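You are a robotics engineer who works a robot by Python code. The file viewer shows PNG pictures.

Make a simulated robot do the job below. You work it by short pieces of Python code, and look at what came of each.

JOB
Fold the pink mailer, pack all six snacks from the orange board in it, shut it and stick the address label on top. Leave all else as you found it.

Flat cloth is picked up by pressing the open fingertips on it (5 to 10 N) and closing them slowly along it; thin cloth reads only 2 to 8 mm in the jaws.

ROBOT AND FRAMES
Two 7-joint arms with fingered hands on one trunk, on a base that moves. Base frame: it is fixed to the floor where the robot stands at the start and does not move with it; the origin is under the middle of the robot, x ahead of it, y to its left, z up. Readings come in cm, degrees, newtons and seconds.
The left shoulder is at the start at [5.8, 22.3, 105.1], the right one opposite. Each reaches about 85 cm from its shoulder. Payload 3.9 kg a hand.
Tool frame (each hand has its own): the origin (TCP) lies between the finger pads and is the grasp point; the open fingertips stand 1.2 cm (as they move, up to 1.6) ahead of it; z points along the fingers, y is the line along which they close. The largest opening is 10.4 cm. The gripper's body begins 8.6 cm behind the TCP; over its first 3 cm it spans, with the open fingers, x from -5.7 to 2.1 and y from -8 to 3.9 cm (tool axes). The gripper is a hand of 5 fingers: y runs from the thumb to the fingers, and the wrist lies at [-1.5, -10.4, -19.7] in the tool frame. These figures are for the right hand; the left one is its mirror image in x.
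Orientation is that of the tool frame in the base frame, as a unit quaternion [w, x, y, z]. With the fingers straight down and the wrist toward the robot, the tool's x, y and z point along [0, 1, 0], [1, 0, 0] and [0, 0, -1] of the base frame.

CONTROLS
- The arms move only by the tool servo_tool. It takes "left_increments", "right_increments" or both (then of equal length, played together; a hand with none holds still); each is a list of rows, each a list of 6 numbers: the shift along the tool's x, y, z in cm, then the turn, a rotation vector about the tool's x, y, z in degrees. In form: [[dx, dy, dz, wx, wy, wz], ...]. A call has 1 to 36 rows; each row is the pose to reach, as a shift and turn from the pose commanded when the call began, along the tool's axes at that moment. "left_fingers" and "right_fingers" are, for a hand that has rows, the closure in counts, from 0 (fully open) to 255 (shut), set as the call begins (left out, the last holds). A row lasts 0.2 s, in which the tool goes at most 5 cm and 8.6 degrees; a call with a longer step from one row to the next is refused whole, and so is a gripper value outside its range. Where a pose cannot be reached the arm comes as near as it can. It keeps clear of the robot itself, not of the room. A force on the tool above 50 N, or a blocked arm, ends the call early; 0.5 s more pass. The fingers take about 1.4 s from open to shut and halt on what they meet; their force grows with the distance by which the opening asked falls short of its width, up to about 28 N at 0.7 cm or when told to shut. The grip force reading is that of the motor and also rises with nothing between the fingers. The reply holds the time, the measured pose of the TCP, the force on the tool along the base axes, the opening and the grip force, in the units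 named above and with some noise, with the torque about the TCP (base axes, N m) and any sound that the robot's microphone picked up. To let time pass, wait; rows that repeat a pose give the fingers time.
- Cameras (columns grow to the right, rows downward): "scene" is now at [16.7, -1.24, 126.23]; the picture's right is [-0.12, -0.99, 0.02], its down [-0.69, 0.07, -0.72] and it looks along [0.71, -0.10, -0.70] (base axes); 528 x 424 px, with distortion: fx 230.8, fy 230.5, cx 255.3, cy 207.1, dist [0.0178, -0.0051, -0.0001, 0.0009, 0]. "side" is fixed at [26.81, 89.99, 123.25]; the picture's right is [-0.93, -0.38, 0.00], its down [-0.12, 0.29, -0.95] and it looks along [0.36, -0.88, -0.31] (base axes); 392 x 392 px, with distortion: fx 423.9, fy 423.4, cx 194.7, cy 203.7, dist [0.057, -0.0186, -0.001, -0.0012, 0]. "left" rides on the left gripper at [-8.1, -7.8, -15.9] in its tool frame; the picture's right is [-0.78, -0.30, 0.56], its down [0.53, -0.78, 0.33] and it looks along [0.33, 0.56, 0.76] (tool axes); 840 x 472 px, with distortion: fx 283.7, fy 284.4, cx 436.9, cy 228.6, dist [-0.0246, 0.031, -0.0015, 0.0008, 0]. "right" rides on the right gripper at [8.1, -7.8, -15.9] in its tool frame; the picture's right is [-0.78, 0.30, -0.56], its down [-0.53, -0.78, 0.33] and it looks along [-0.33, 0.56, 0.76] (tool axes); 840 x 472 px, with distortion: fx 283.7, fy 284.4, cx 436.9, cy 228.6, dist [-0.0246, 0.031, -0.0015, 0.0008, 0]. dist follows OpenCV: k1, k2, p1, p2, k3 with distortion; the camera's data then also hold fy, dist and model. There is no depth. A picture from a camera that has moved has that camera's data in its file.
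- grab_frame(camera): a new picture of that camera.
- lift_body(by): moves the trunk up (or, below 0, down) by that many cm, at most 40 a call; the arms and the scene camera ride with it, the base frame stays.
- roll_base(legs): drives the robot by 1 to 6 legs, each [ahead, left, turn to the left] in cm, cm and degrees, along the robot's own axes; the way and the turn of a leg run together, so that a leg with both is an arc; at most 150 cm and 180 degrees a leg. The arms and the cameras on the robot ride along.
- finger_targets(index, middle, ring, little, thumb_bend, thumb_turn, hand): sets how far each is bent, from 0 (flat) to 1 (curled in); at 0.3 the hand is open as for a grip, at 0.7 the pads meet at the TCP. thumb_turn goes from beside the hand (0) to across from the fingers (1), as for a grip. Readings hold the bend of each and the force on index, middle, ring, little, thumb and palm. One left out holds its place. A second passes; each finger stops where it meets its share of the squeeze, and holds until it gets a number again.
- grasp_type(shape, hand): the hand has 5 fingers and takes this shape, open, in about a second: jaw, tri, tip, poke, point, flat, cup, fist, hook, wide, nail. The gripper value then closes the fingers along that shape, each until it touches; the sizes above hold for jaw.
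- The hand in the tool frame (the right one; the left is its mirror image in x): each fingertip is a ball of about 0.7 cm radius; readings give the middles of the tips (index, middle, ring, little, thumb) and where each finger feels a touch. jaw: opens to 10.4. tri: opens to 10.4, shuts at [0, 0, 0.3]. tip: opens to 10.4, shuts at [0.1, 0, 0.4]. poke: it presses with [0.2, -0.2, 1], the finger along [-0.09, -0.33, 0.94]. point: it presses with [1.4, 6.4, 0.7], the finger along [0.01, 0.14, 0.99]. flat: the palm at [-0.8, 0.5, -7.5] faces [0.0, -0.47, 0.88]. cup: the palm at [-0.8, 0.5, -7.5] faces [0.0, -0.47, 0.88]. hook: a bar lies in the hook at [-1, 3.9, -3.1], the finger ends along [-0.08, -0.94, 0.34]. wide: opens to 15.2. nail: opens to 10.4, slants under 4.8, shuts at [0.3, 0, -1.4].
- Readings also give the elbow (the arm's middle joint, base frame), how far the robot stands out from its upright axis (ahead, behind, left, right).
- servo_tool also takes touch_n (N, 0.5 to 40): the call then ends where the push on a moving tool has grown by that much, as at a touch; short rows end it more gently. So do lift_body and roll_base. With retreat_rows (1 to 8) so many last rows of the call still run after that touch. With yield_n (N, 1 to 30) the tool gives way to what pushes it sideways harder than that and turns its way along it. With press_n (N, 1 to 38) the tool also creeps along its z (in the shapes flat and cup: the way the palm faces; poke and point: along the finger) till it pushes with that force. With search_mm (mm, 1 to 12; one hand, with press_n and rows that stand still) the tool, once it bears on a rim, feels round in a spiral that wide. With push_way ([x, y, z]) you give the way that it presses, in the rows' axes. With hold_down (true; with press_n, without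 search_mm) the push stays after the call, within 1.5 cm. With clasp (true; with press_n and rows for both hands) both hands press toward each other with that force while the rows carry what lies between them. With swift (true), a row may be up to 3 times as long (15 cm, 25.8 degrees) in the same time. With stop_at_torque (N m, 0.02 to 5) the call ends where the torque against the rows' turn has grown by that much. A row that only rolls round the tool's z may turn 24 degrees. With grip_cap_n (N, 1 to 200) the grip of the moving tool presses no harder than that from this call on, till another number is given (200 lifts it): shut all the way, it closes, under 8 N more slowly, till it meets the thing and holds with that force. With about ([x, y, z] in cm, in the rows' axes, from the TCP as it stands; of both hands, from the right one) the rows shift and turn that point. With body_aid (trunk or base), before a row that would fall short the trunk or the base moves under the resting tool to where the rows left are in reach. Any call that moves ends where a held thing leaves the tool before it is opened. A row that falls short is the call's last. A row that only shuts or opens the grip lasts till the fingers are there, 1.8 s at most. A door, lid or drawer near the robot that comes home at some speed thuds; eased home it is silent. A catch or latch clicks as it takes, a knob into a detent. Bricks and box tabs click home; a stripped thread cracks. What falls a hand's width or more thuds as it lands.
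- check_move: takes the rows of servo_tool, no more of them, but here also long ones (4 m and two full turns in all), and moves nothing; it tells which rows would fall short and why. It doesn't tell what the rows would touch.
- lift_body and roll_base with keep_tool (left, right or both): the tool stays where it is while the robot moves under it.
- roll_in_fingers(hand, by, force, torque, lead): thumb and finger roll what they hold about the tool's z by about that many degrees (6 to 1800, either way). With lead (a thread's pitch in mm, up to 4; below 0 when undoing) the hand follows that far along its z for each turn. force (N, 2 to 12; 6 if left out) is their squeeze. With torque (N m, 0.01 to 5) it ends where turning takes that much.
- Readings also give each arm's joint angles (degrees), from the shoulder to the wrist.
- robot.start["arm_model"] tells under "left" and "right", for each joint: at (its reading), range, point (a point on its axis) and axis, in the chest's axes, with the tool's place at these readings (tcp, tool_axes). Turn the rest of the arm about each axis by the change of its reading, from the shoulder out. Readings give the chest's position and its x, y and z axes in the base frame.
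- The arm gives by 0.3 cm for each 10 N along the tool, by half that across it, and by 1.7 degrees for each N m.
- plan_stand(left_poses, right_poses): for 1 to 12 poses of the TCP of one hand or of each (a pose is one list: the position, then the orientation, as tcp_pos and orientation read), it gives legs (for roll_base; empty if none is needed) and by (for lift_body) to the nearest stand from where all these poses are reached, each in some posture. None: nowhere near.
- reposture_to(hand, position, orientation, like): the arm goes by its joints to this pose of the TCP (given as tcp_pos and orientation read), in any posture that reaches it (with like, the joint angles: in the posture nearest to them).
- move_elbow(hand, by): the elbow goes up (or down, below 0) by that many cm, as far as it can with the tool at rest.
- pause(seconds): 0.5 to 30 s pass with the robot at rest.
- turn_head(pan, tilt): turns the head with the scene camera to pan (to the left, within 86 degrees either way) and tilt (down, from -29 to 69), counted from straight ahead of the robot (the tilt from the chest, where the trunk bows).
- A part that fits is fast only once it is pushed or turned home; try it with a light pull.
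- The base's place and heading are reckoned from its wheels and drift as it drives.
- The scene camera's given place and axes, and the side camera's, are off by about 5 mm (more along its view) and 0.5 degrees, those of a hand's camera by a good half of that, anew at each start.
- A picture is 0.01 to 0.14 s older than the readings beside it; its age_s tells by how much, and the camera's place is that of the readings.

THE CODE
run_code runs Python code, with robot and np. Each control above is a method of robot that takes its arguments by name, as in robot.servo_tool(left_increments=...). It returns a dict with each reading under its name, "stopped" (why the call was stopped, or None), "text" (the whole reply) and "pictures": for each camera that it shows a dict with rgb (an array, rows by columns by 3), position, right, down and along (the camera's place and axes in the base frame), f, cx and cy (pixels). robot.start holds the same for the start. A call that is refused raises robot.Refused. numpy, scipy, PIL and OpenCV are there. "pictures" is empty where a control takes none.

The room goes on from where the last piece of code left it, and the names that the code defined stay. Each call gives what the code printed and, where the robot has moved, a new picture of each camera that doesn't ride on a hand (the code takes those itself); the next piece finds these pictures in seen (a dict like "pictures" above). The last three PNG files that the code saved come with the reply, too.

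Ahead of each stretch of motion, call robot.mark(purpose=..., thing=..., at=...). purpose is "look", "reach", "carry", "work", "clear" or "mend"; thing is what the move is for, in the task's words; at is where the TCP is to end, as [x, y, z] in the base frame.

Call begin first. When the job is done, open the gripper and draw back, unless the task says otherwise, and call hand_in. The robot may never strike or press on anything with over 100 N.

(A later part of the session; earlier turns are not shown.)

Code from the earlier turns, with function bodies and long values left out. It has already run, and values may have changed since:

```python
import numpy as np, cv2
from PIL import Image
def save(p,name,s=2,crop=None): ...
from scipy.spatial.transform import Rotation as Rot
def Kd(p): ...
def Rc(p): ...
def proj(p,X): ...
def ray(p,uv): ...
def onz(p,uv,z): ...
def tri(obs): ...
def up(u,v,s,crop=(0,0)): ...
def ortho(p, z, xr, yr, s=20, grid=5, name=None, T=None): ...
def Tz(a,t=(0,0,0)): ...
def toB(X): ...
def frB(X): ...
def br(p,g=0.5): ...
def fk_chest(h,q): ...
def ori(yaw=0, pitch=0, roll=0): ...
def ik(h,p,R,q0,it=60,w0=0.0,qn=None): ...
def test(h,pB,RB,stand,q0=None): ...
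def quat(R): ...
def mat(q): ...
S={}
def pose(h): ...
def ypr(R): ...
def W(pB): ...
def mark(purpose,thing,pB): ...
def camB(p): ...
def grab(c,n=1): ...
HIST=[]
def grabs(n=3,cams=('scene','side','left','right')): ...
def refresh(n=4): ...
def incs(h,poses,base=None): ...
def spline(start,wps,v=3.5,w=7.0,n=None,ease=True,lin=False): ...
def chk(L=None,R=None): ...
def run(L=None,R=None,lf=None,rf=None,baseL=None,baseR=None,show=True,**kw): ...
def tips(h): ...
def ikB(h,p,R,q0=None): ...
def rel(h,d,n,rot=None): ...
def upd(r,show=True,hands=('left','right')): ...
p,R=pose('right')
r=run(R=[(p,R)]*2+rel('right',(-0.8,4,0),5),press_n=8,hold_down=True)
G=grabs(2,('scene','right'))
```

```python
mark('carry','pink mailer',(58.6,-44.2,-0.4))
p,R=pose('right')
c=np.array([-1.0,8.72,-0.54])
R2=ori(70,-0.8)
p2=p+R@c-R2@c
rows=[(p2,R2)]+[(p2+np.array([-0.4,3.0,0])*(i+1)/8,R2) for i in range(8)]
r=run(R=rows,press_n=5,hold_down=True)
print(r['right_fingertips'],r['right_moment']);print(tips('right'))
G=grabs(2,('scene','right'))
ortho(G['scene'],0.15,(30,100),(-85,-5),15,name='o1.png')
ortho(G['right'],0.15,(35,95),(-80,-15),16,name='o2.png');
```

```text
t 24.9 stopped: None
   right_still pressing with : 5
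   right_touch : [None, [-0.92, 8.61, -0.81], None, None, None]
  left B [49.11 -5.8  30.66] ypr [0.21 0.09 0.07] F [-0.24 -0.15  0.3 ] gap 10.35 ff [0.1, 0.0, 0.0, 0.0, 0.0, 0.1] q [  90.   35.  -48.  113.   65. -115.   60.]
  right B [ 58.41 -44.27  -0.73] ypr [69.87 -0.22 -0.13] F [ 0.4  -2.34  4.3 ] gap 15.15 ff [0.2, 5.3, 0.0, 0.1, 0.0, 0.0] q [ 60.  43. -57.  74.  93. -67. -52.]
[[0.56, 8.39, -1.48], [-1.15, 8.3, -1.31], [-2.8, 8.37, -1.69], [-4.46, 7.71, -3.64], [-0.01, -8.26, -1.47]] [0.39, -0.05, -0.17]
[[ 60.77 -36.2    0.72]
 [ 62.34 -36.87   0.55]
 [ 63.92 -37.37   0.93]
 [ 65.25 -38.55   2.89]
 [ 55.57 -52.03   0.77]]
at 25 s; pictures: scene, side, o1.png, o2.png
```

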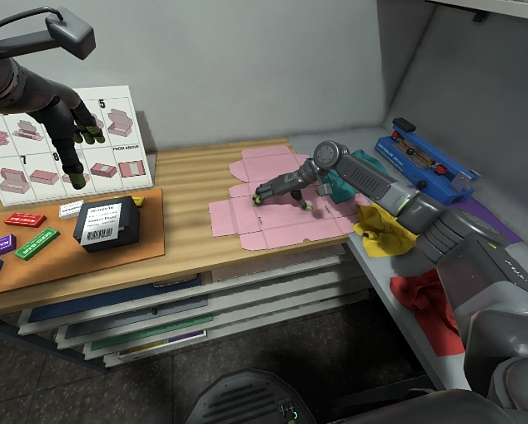

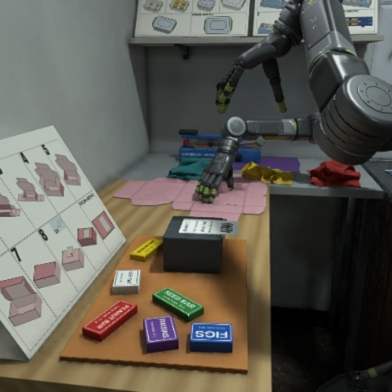

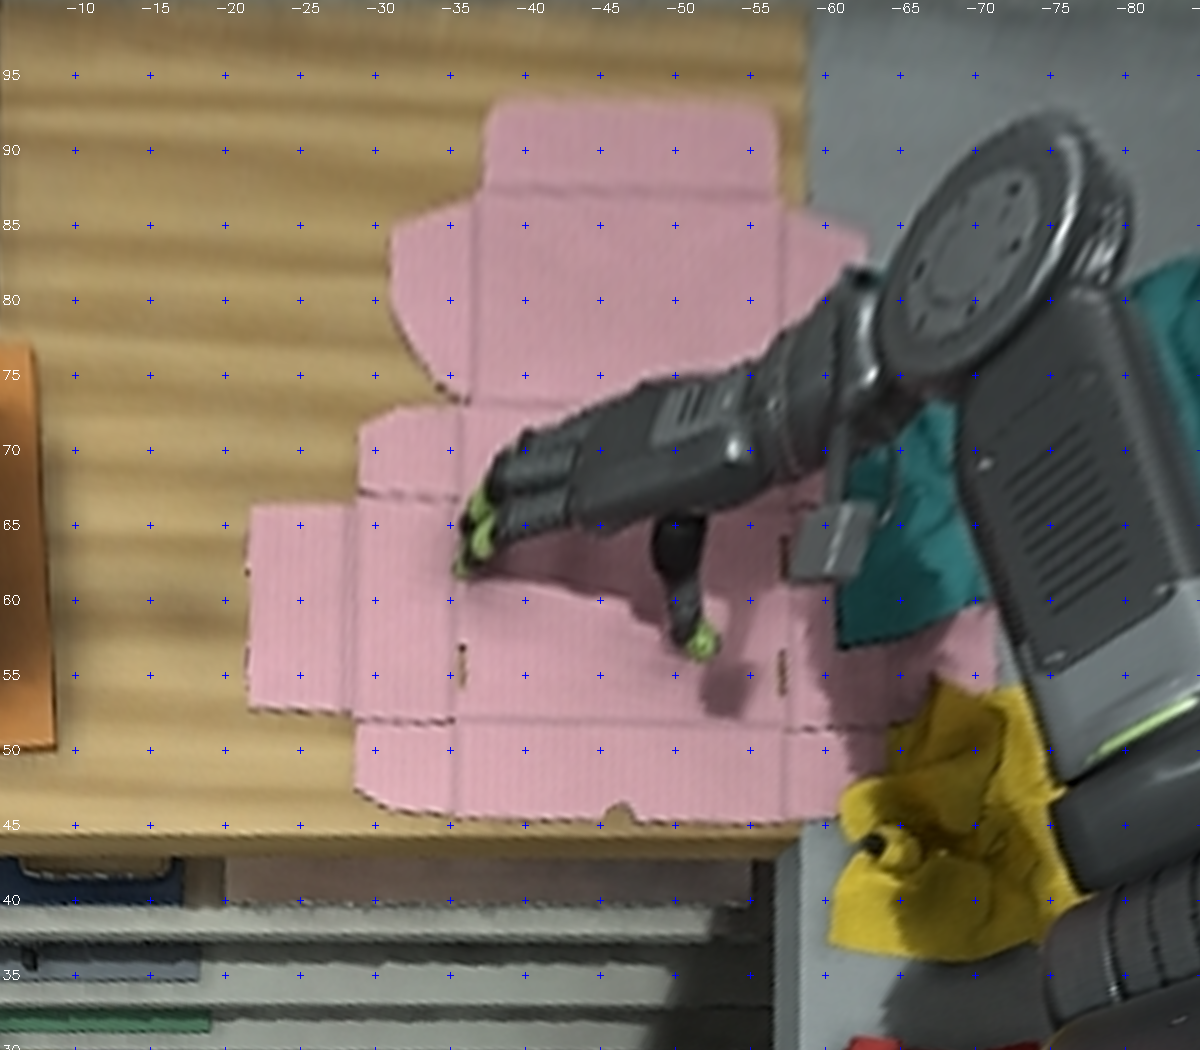

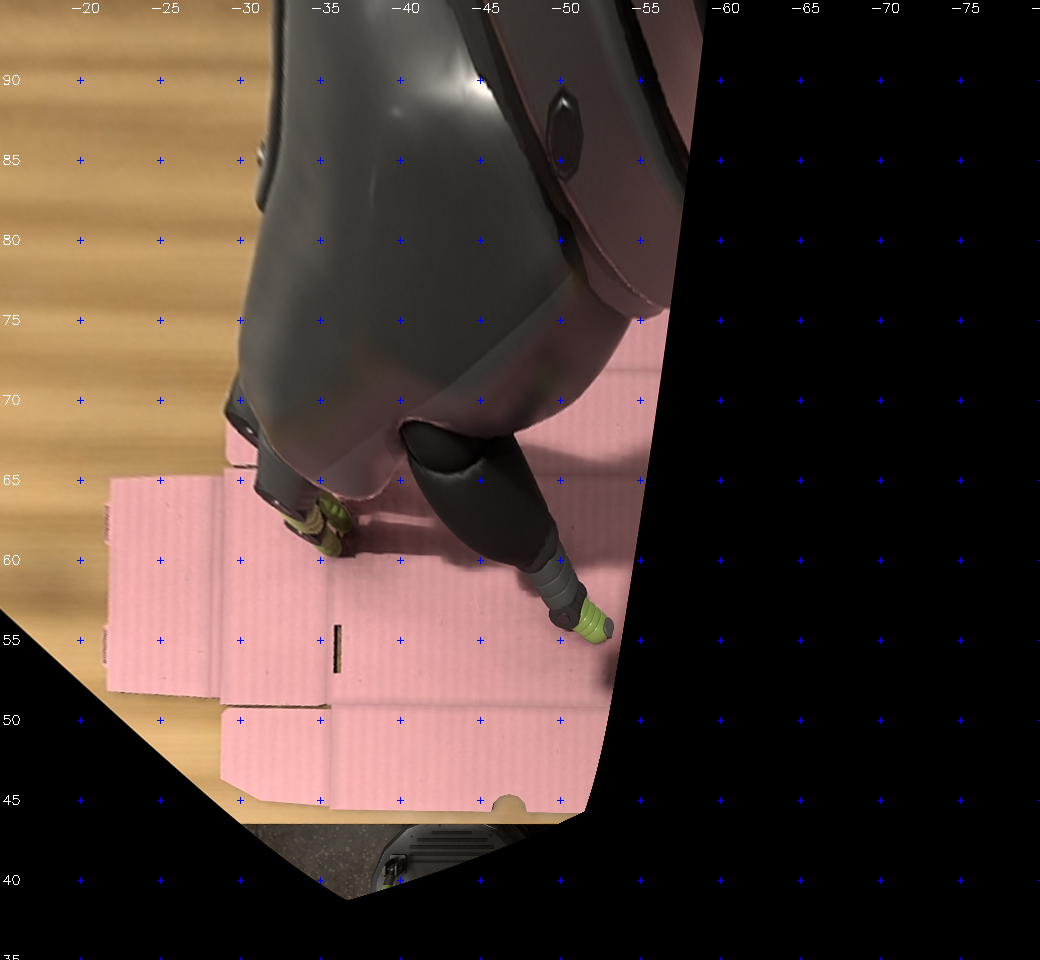

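```python
G=grabs(4)
a=ortho(HIST[0]['scene'],1.0,(25,100),(-100,-50),14)
b=ortho(G['scene'],1.0,(25,100),(-100,-50),14)
Image.fromarray(np.hstack([a,b])).save('a.png')
a=cv2.resize(HIST[0]['side']['rgb'][130:200,150:300],None,fx=9,fy=9,interpolation=cv2.INTER_CUBIC)
b=cv2.resize(G['side']['rgb'][130:200,150:300],None,fx=9,fy=9,interpolation=cv2.INTER_CUBIC)
Image.fromarray(np.vstack([a,b])).save('b.png')
save(G['right'],'c.png',2)
```

```text
at 25 s; pictures: a.png, b.png, c.png
```

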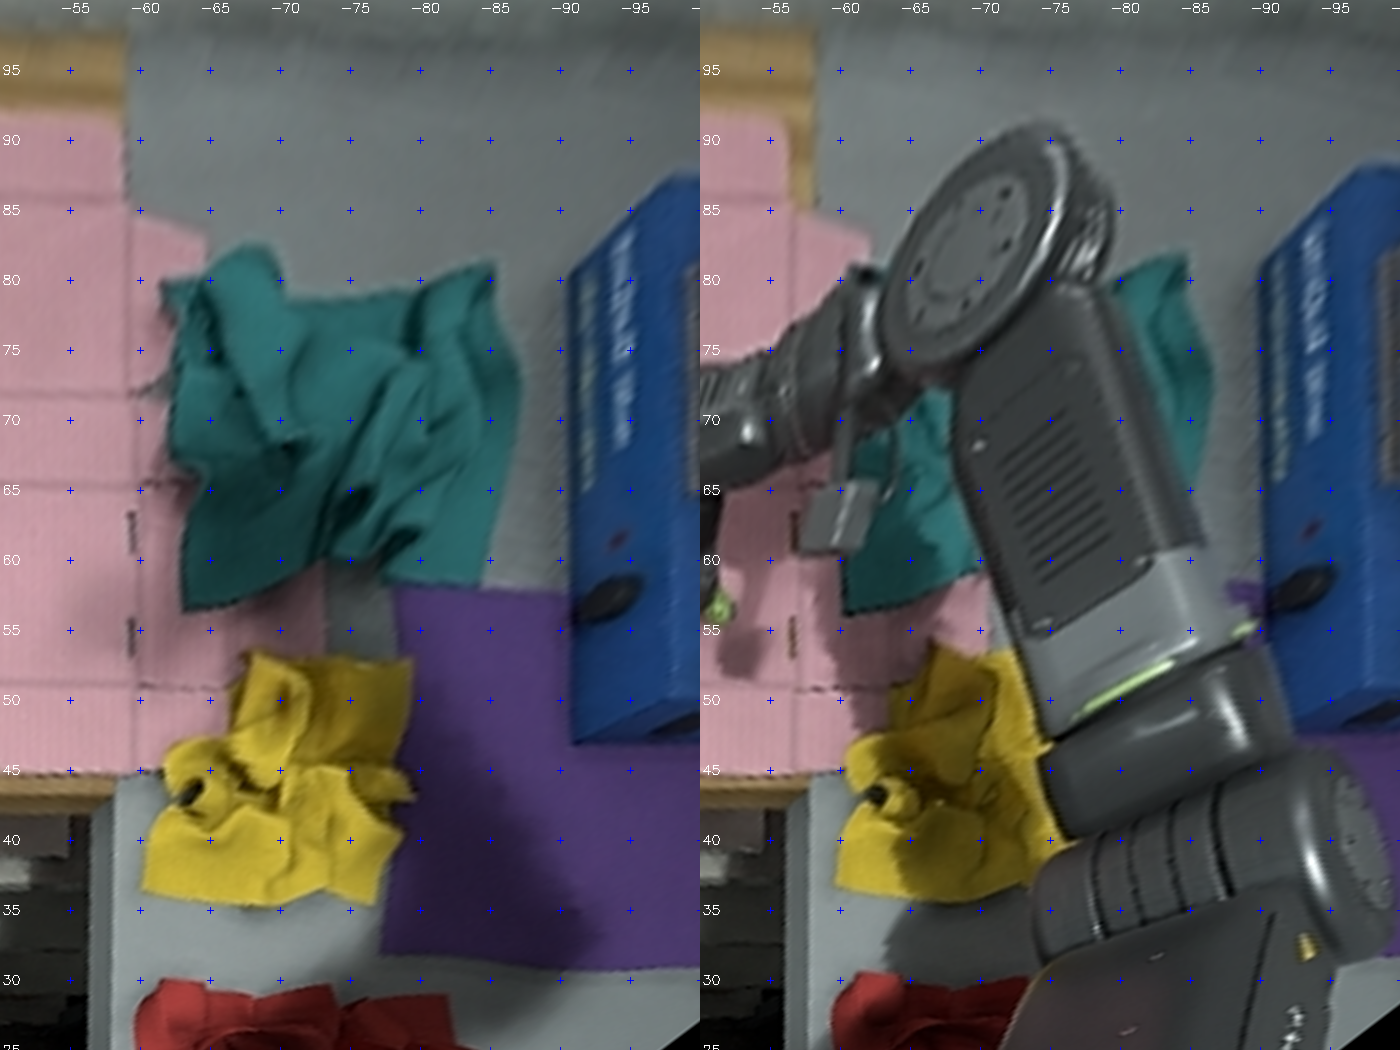

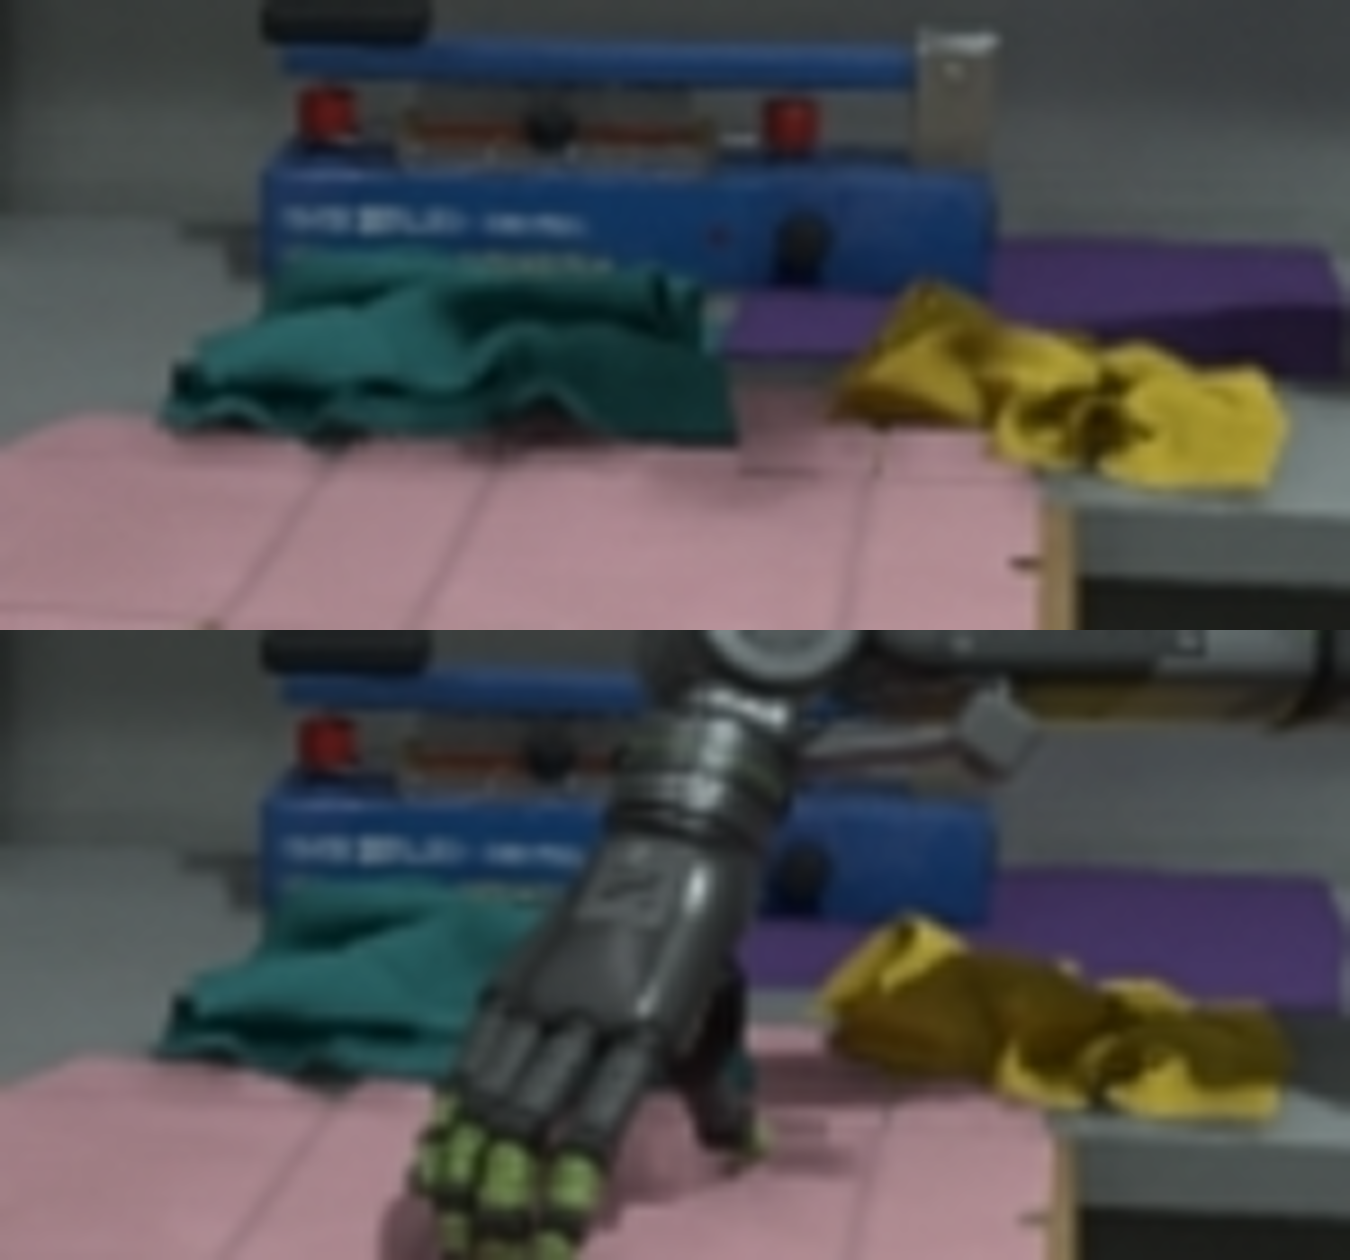

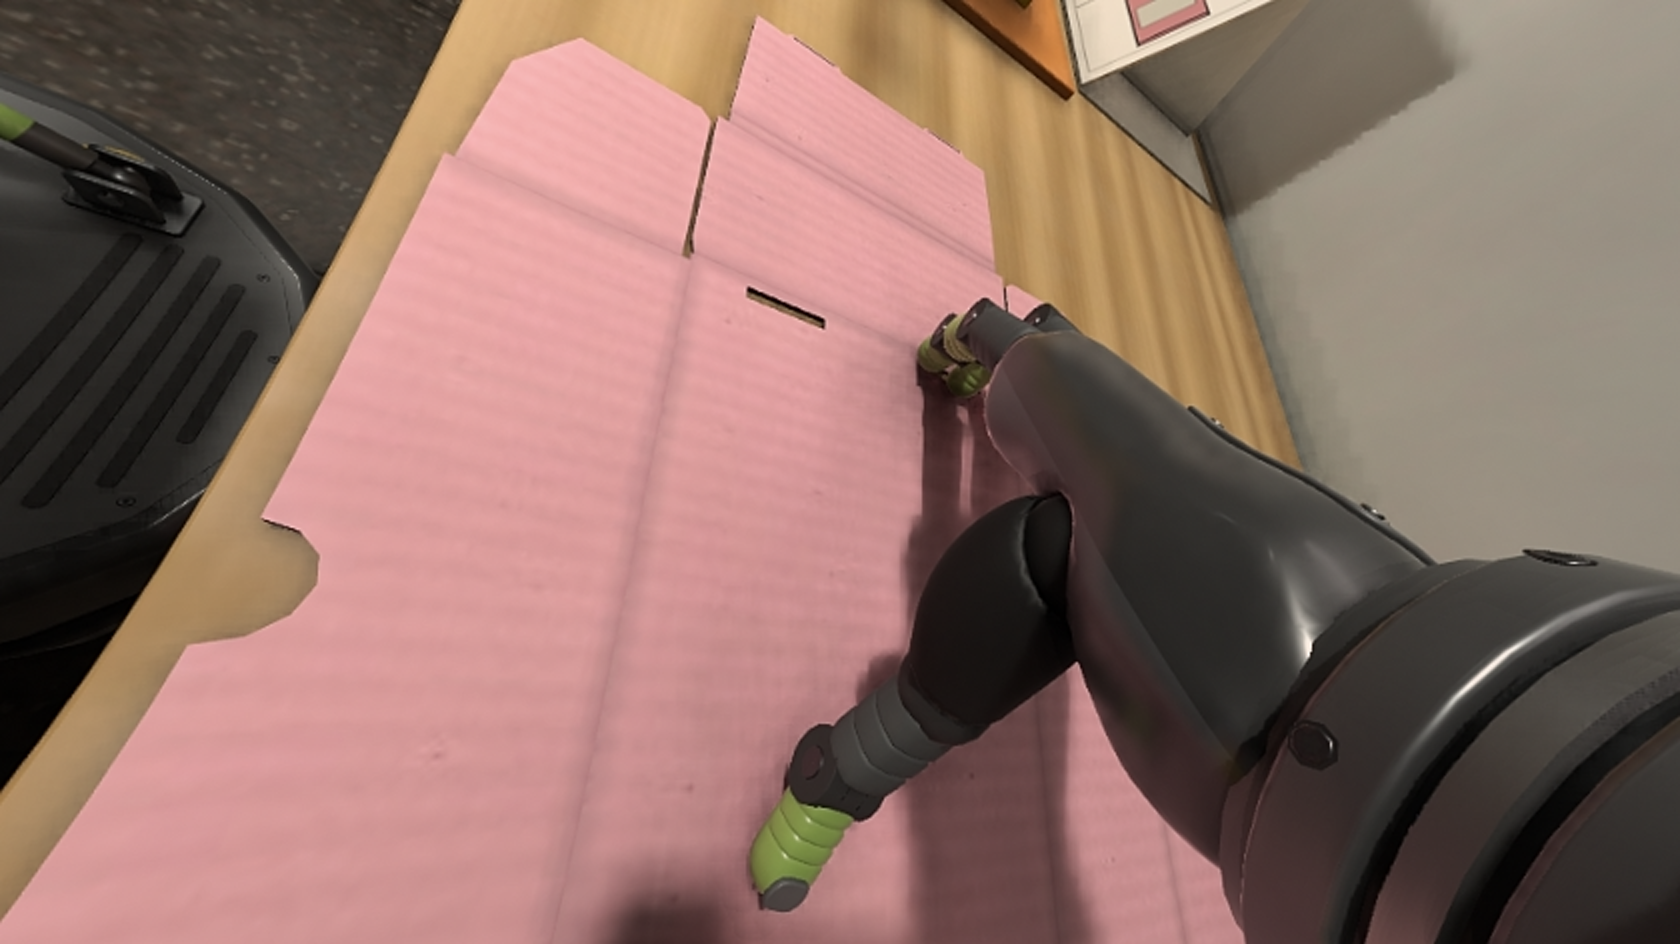

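```python
# keep the first pictures in the refined bench frame
def reframe(p,dth):
    q=dict(p);R=Rot.from_euler('z',dth,degrees=True).as_matrix()
    for k in('position','right','down','along'): q[k]=R@np.array(p[k])
    return q
for c in('scene','side','left','right'): HIST[0][c]=reframe(HIST[0][c],0.45)
mark('carry','pink mailer',(58,-41.2,-0.7))
r=run(R=rel('right',(-0.4,3.0,0),5),press_n=4,hold_down=True)
def cloths():
    global G
    G=grabs(3)
    a=ortho(HIST[0]['scene'],1.0,(25,100),(-95,-45),14)
    b=ortho(G['scene'],1.0,(25,100),(-95,-45),14)
    Image.fromarray(np.hstack([a,b])).save('a.png')
    a=cv2.resize(HIST[0]['side']['rgb'][140:210,150:300],None,fx=9,fy=9,interpolation=cv2.INTER_CUBIC)
    b=cv2.resize(G['side']['rgb'][140:210,150:300],None,fx=9,fy=9,interpolation=cv2.INTER_CUBIC)
    Image.fromarray(np.vstack([a,b])).save('b.png')
cloths()
```

```text
t 26.4 stopped: None
   right_still pressing with : 4
   right_touch : [None, [-0.96, 8.6, -0.82], None, None, None]
  left B [49.12 -5.79 30.65] ypr [0.21 0.09 0.07] F [-0.09  0.53 -0.1 ] gap 10.35 ff [0.0, 0.0, 0.0, 0.0, 0.0, 0.0] q [  90.   35.  -48.  113.   65. -115.   60.]
  right B [ 58.06 -41.26  -0.65] ypr [69.98 -0.11 -0.12] F [-0.56 -1.62  4.3 ] gap 15.17 ff [0.2, 5.2, 0.0, 0.0, 0.1, 0.1] q [ 60.  42. -58.  77.  91. -66. -47.]
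at 27 s; pictures: scene, side, a.png, b.png
```

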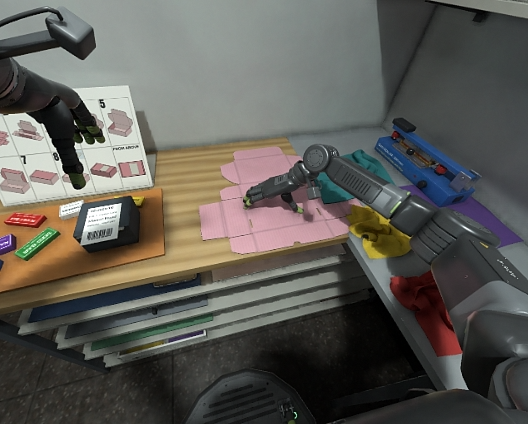

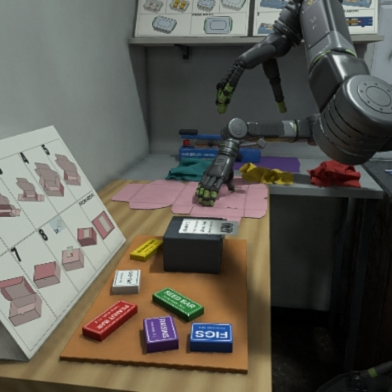

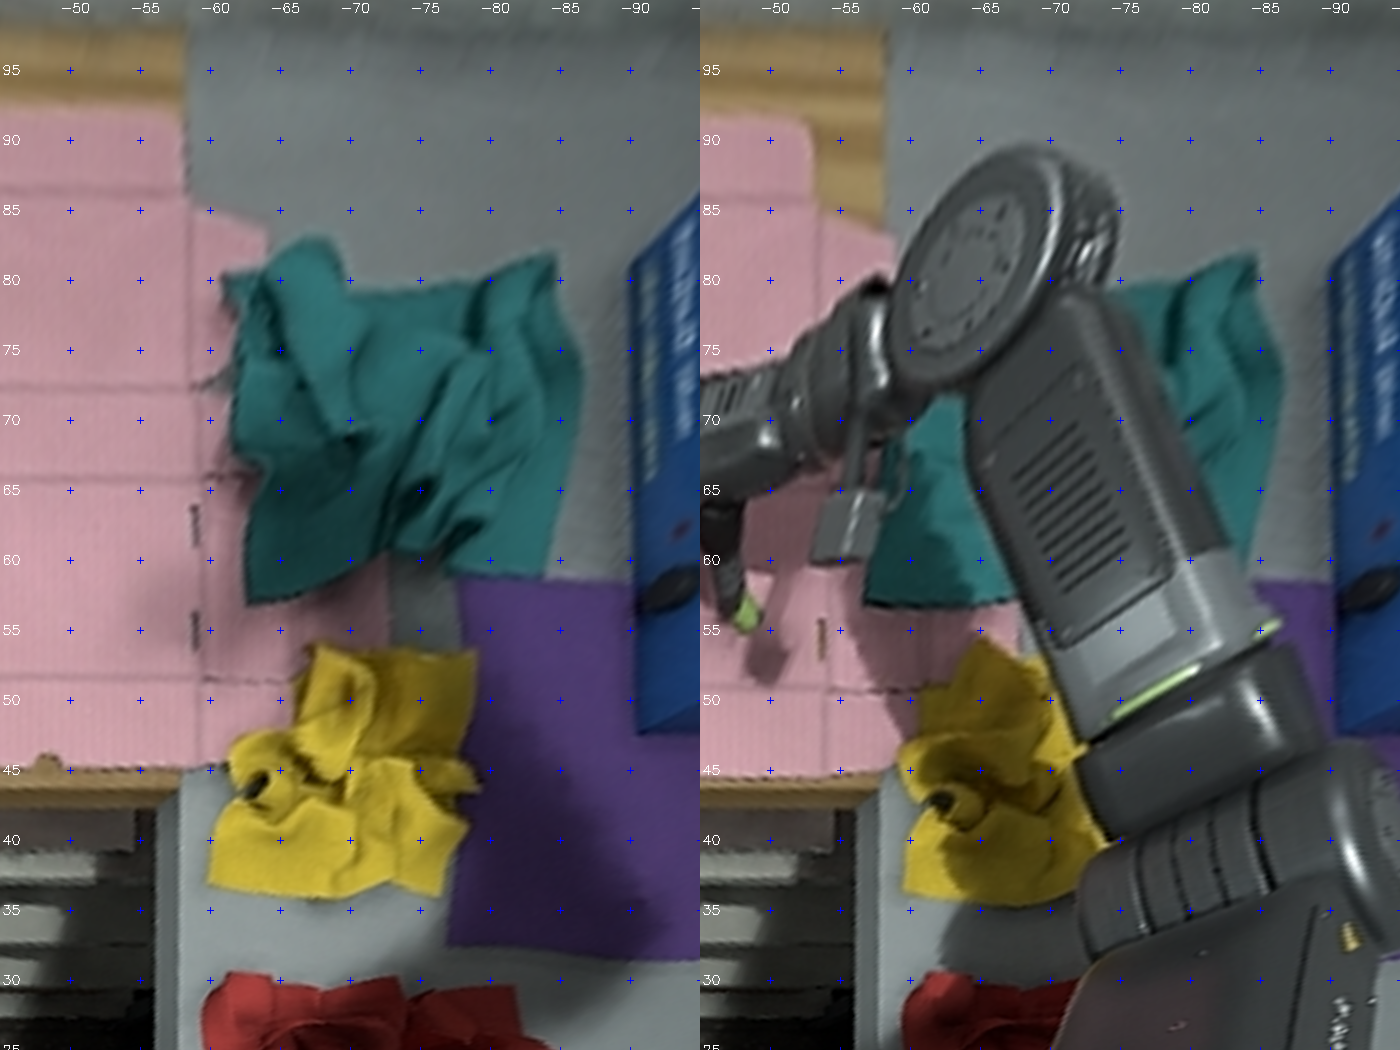

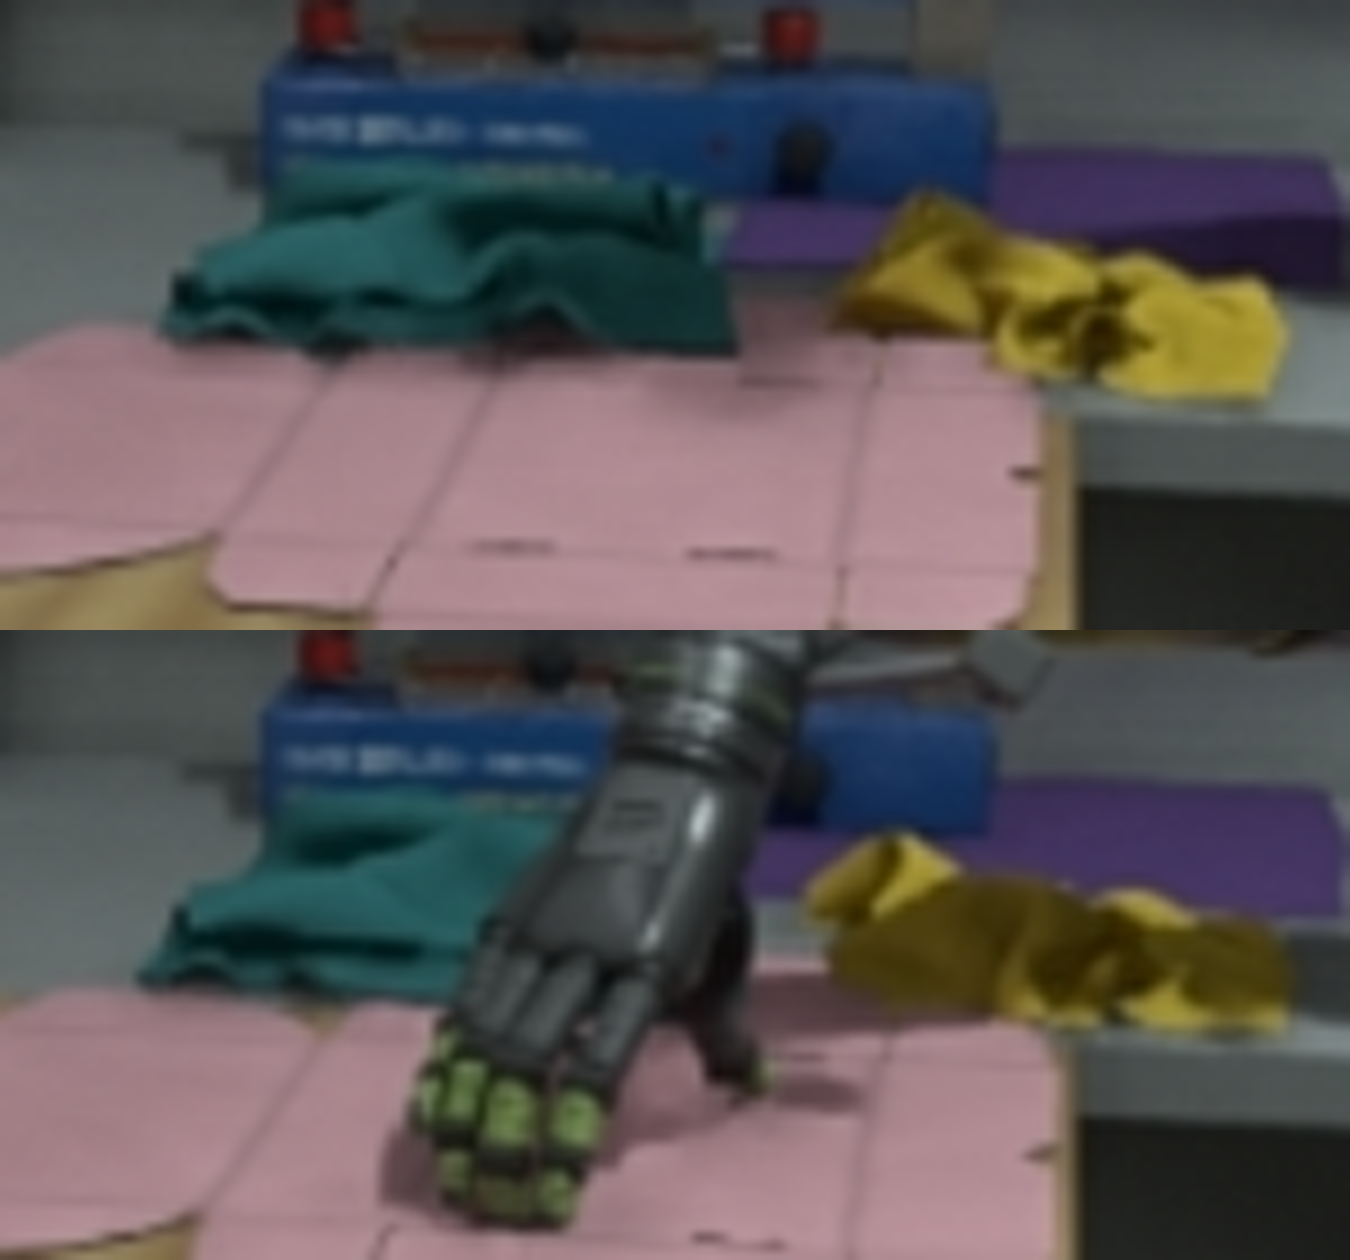

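```python
mark('reach','pink mailer (hold the cloths back)',(58,-64,7))
p,R=pose('right')
Rp=spline((p,R),[(p+[0,-1,3.5],R),((58,-54,8),ori(40)),((58,-64,8),ori(0))],v=3.5,w=7.5)
Lp=spline(pose('left'),[((55,-16,20),ori(-40)),((60,-26,9),ori(-85,-8))],n=len(Rp)+2)
chk(Lp[:len(Rp)],Rp)
run(L=Lp,R=Rp)
G=grabs(3)
save(G['right'],'c.png',2)
ortho(G['right'],0.1,(35,85),(-80,-35),24,name='o1.png')
ortho(G['left'],0.1,(35,85),(-70,-10),22,name='o2.png');
```

```text
every row is in reach
left fingertips at the last pose, as now bent (base frame): [[64.8, -16.0, 94.7], [66.3, -15.3, 94.6], [67.9, -14.7, 95.0], [69.2, -13.9, 97.0], [60.0, -5.4, 96.1]]
right fingertips at the last pose, as now bent (base frame): [[78.5, -47.3, 93.7], [78.9, -49.0, 93.5], [79.3, -50.6, 93.9], [79.0, -52.4, 95.9], [62.4, -51.5, 93.8]]
t 30.5 stopped: None
  left B [ 59.79 -26.     9.29] ypr [-85.04  -7.77   0.03] F [-0.12 -0.08  0.  ] gap 10.35 ff [0.0, 0.1, 0.0, 0.0, 0.0, 0.1] q [ 80.   4. -64.  55.  83. -79. -40.]
  right B [ 58.13 -63.75   8.05] ypr [ 0.31 -0.5  -0.84] F [-0.59  0.13  0.  ] gap 15.19 ff [0.1, 0.1, 0.0, 0.0, 0.0, 0.0] q [ 62.  68. -54.  92.  65. -62.  22.]
at 31 s; pictures: scene, side, c.png, o1.png, o2.png
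```

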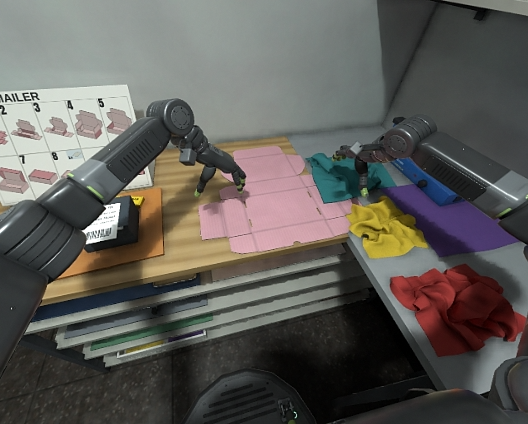

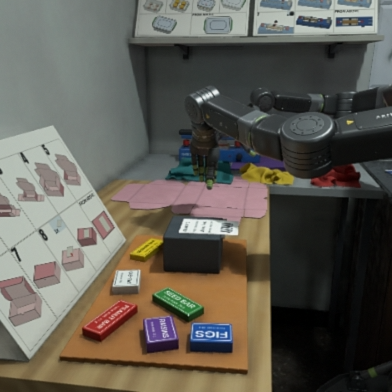

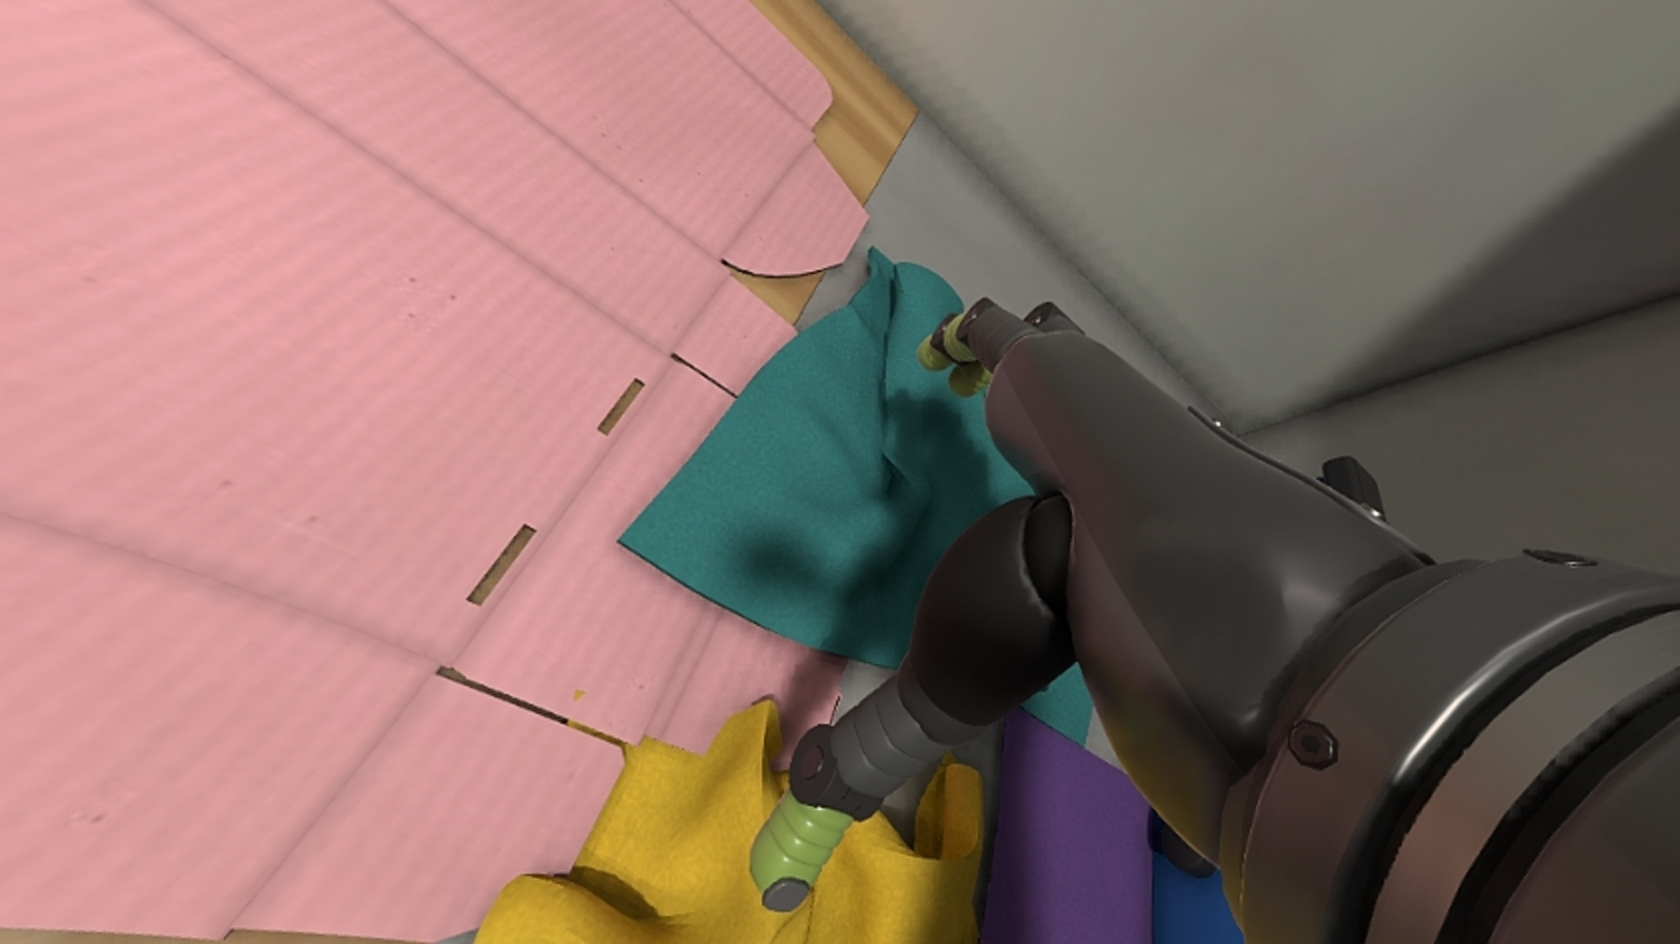

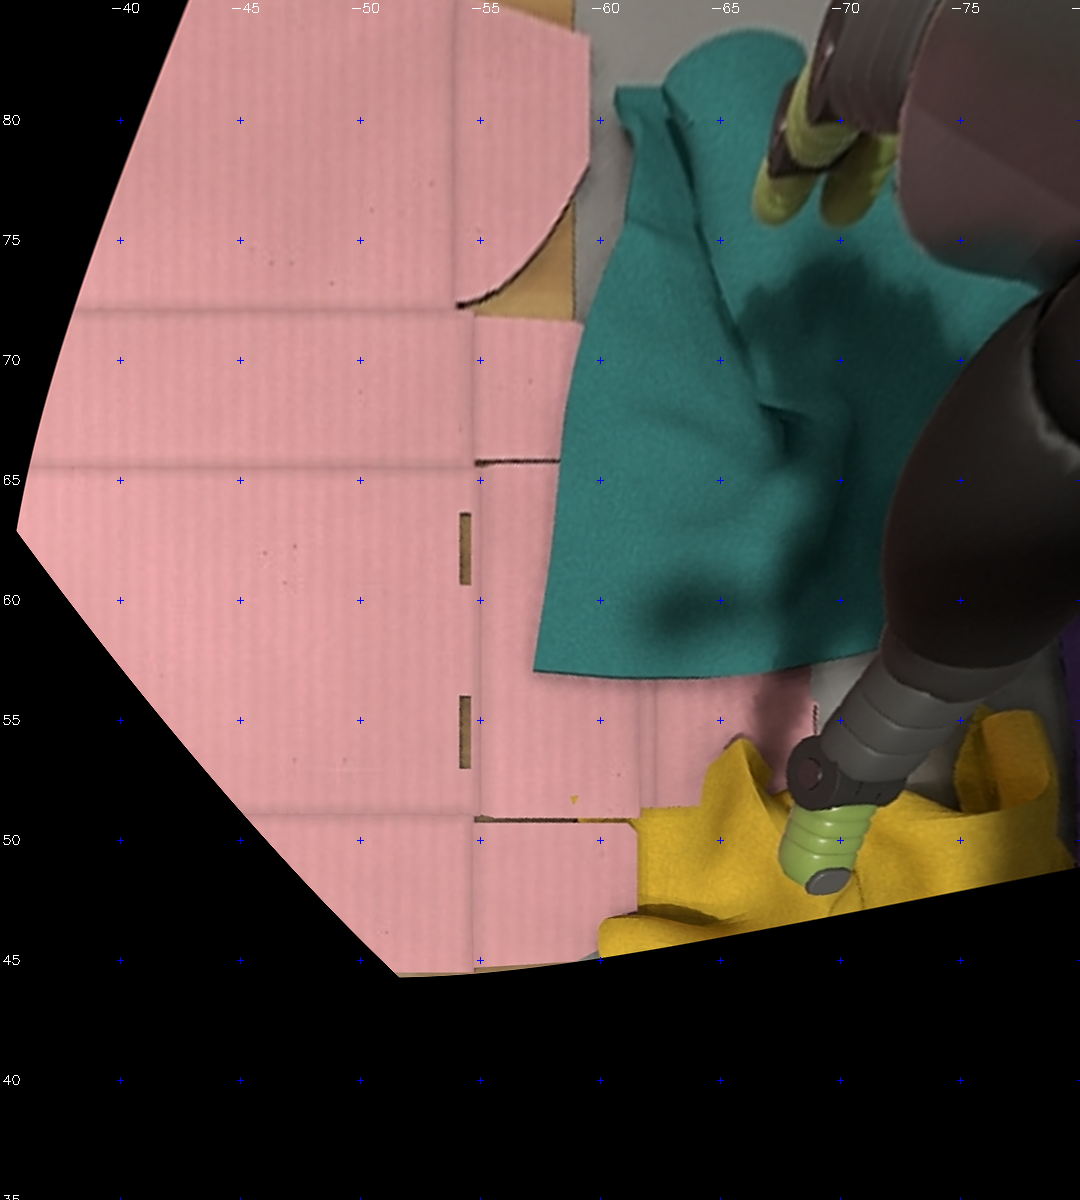

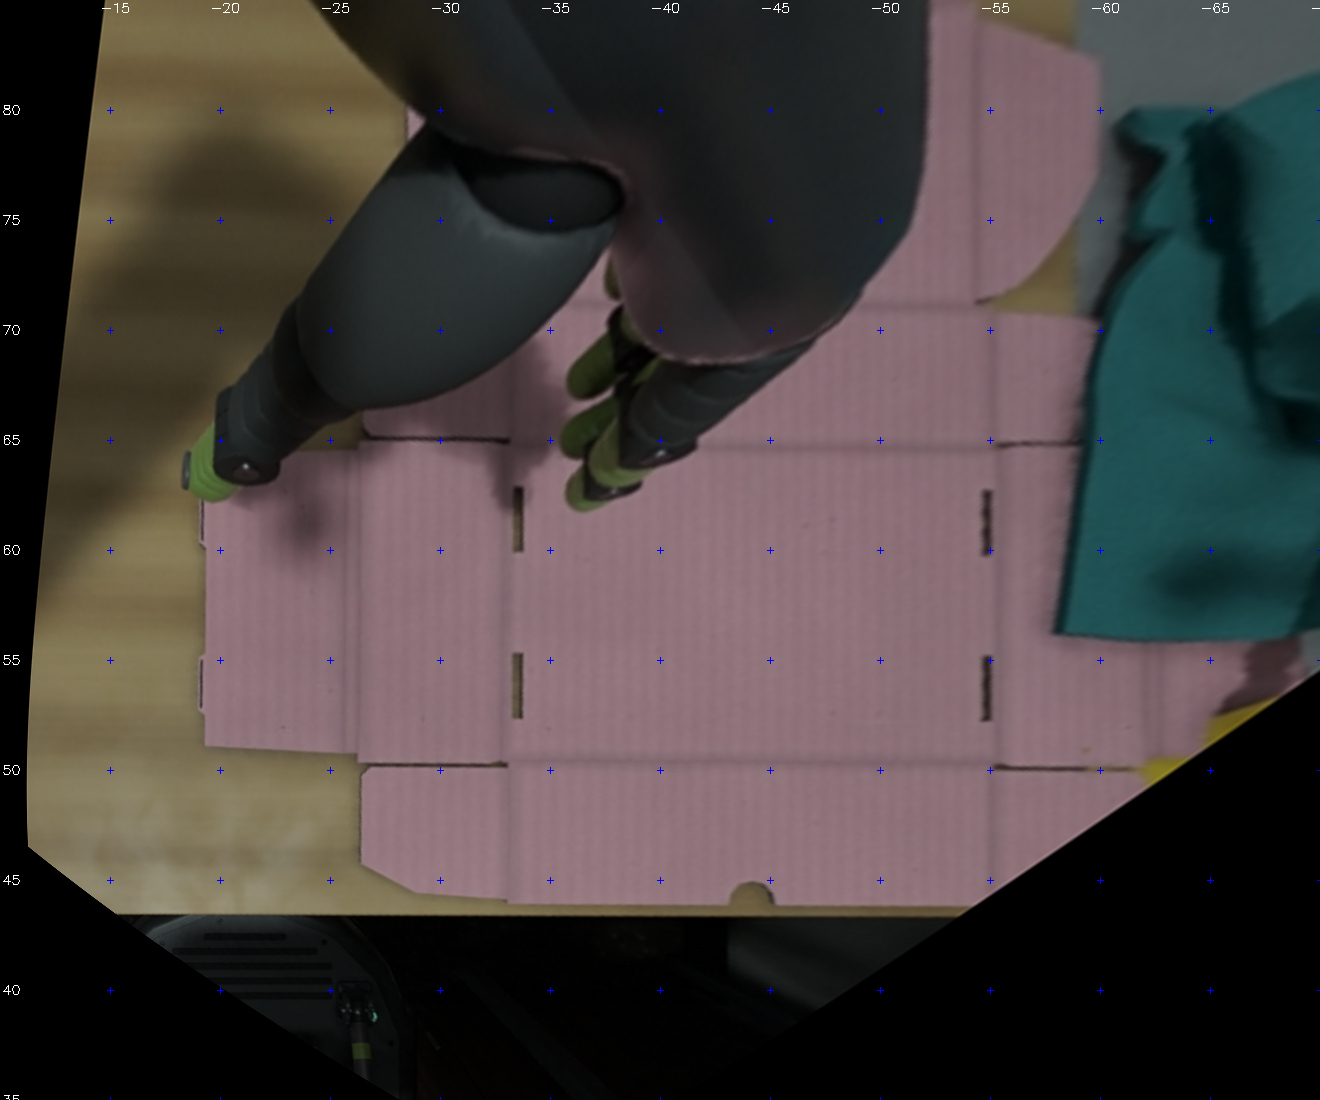

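```python
# blank outline, box frame (u away from robot, v left)
def mir(P): return [(u,-v) for u,v in P]
half={
 'fear':[(-7.53,11.1),(-7.53,17.65),(-7.9,17.97),(-11.99,17.97),(-13.26,15.5),(-13.58,11.1)],
 'bear':[(7.53,11.1),(7.53,17.65),(7.9,17.97),(11.99,17.97),(13.26,15.5),(13.58,11.1)],
 'outer':[(-7.33,11.4),(7.33,11.4),(7.33,18.0),(-7.33,18.0)],
 'strip':[(-6.94,18.0),(6.94,18.0),(6.92,18.7),(-6.92,18.7)],
 'inner':[(-6.92,18.7),(6.92,18.7),(6.6,25.1),(-6.6,25.1)],
 'dust':[(13.95,10.3),(14.3,11.6),(15.4,13.0),(17.3,14.5),(19.8,15.94),(25.3,15.94),(27.1,10.3)]}
cen={'base':[(-7.25,-11.4),(-7.25,11.4),(7.25,11.4),(7.25,-11.4)],
 'front':[(-7.25,-11.13),(-7.25,11.13),(-13.76,11.13),(-13.76,1.1),(-13.05,0.85),(-12.68,0.3),(-12.68,-0.3),(-13.05,-0.85),(-13.76,-1.1),(-13.76,-11.13)],
 'back':[(7.25,-11.13),(7.25,11.13),(13.75,11.13),(13.75,-11.13)],
 'lid':[(13.75,-10.3),(13.75,10.3),(27.7,10.3),(27.7,-10.3)],
 'tuck':[(27.7,-9.85),(27.7,9.85),(32.0,9.6),(33.1,9.1),(33.6,8.0),(33.6,-8.0),(33.1,-9.1),(32.0,-9.6)]}
PAN=dict(cen)
for k,P in half.items(): PAN[k+'L']=P;PAN[k+'R']=mir(P)
slots=[[(su*2.3,sv*10.55),(su*5.3,sv*10.55),(su*5.3,sv*11.03),(su*2.3,sv*11.03)] for su in(1,-1) for sv in(1,-1)]
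SC=20
def mask_flat():
    m=np.zeros((60*SC*4,60*SC*4),np.uint8)
    f=lambda P:np.round([[(30-v)*SC*4+1.5,(40-u)*SC*4+1.5] for u,v in P]).astype(np.int32)
    for P in PAN.values(): cv2.fillPoly(m,[f(P)],255)
    for P in slots: cv2.fillPoly(m,[f(P)],0)
    return cv2.resize(m,(60*SC,60*SC),interpolation=cv2.INTER_AREA).astype(np.float32)/255
MF=mask_flat()
def pink(im):
    a=im.astype(np.float32);return np.minimum(a[...,0]-a[...,1],(a[...,2]-a[...,1]*0.8))
def Tb(u,v,a=0): return Tz(np.radians(a),(u,v,0))
im=ortho(HIST[0]['right'],0.1,(-20,40),(-30,30),SC,grid=0,T=Tb(58.2,-48.95))
im2=ortho(HIST[1]['right'],0.1,(-20,40),(-30,30),SC,grid=0,T=Tb(58.35,-49.15))
for i,n in((im,'o1.png'),(im2,'o2.png')):
    e=cv2.Canny((MF*255).astype(np.uint8),50,150)>0
    i[e]=(0,0,255);Image.fromarray(i).save(n)
print(len(HIST),[list(h.keys()) for h in HIST])
```

```text
9 [['scene', 'side', 'left', 'right', 'S'], ['scene', 'side', 'left', 'right', 'S'], ['scene', 'right', 'S'], ['scene', 'right', 'side', 'left', 'S'], ['scene', 'right', 'S'], ['scene', 'right', 'S'], ['scene', 'side', 'left', 'right', 'S'], ['scene', 'side', 'left', 'right', 'S'], ['scene', 'side', 'left', 'right', 'S']]
at 31 s; pictures: o1.png, o2.png
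```

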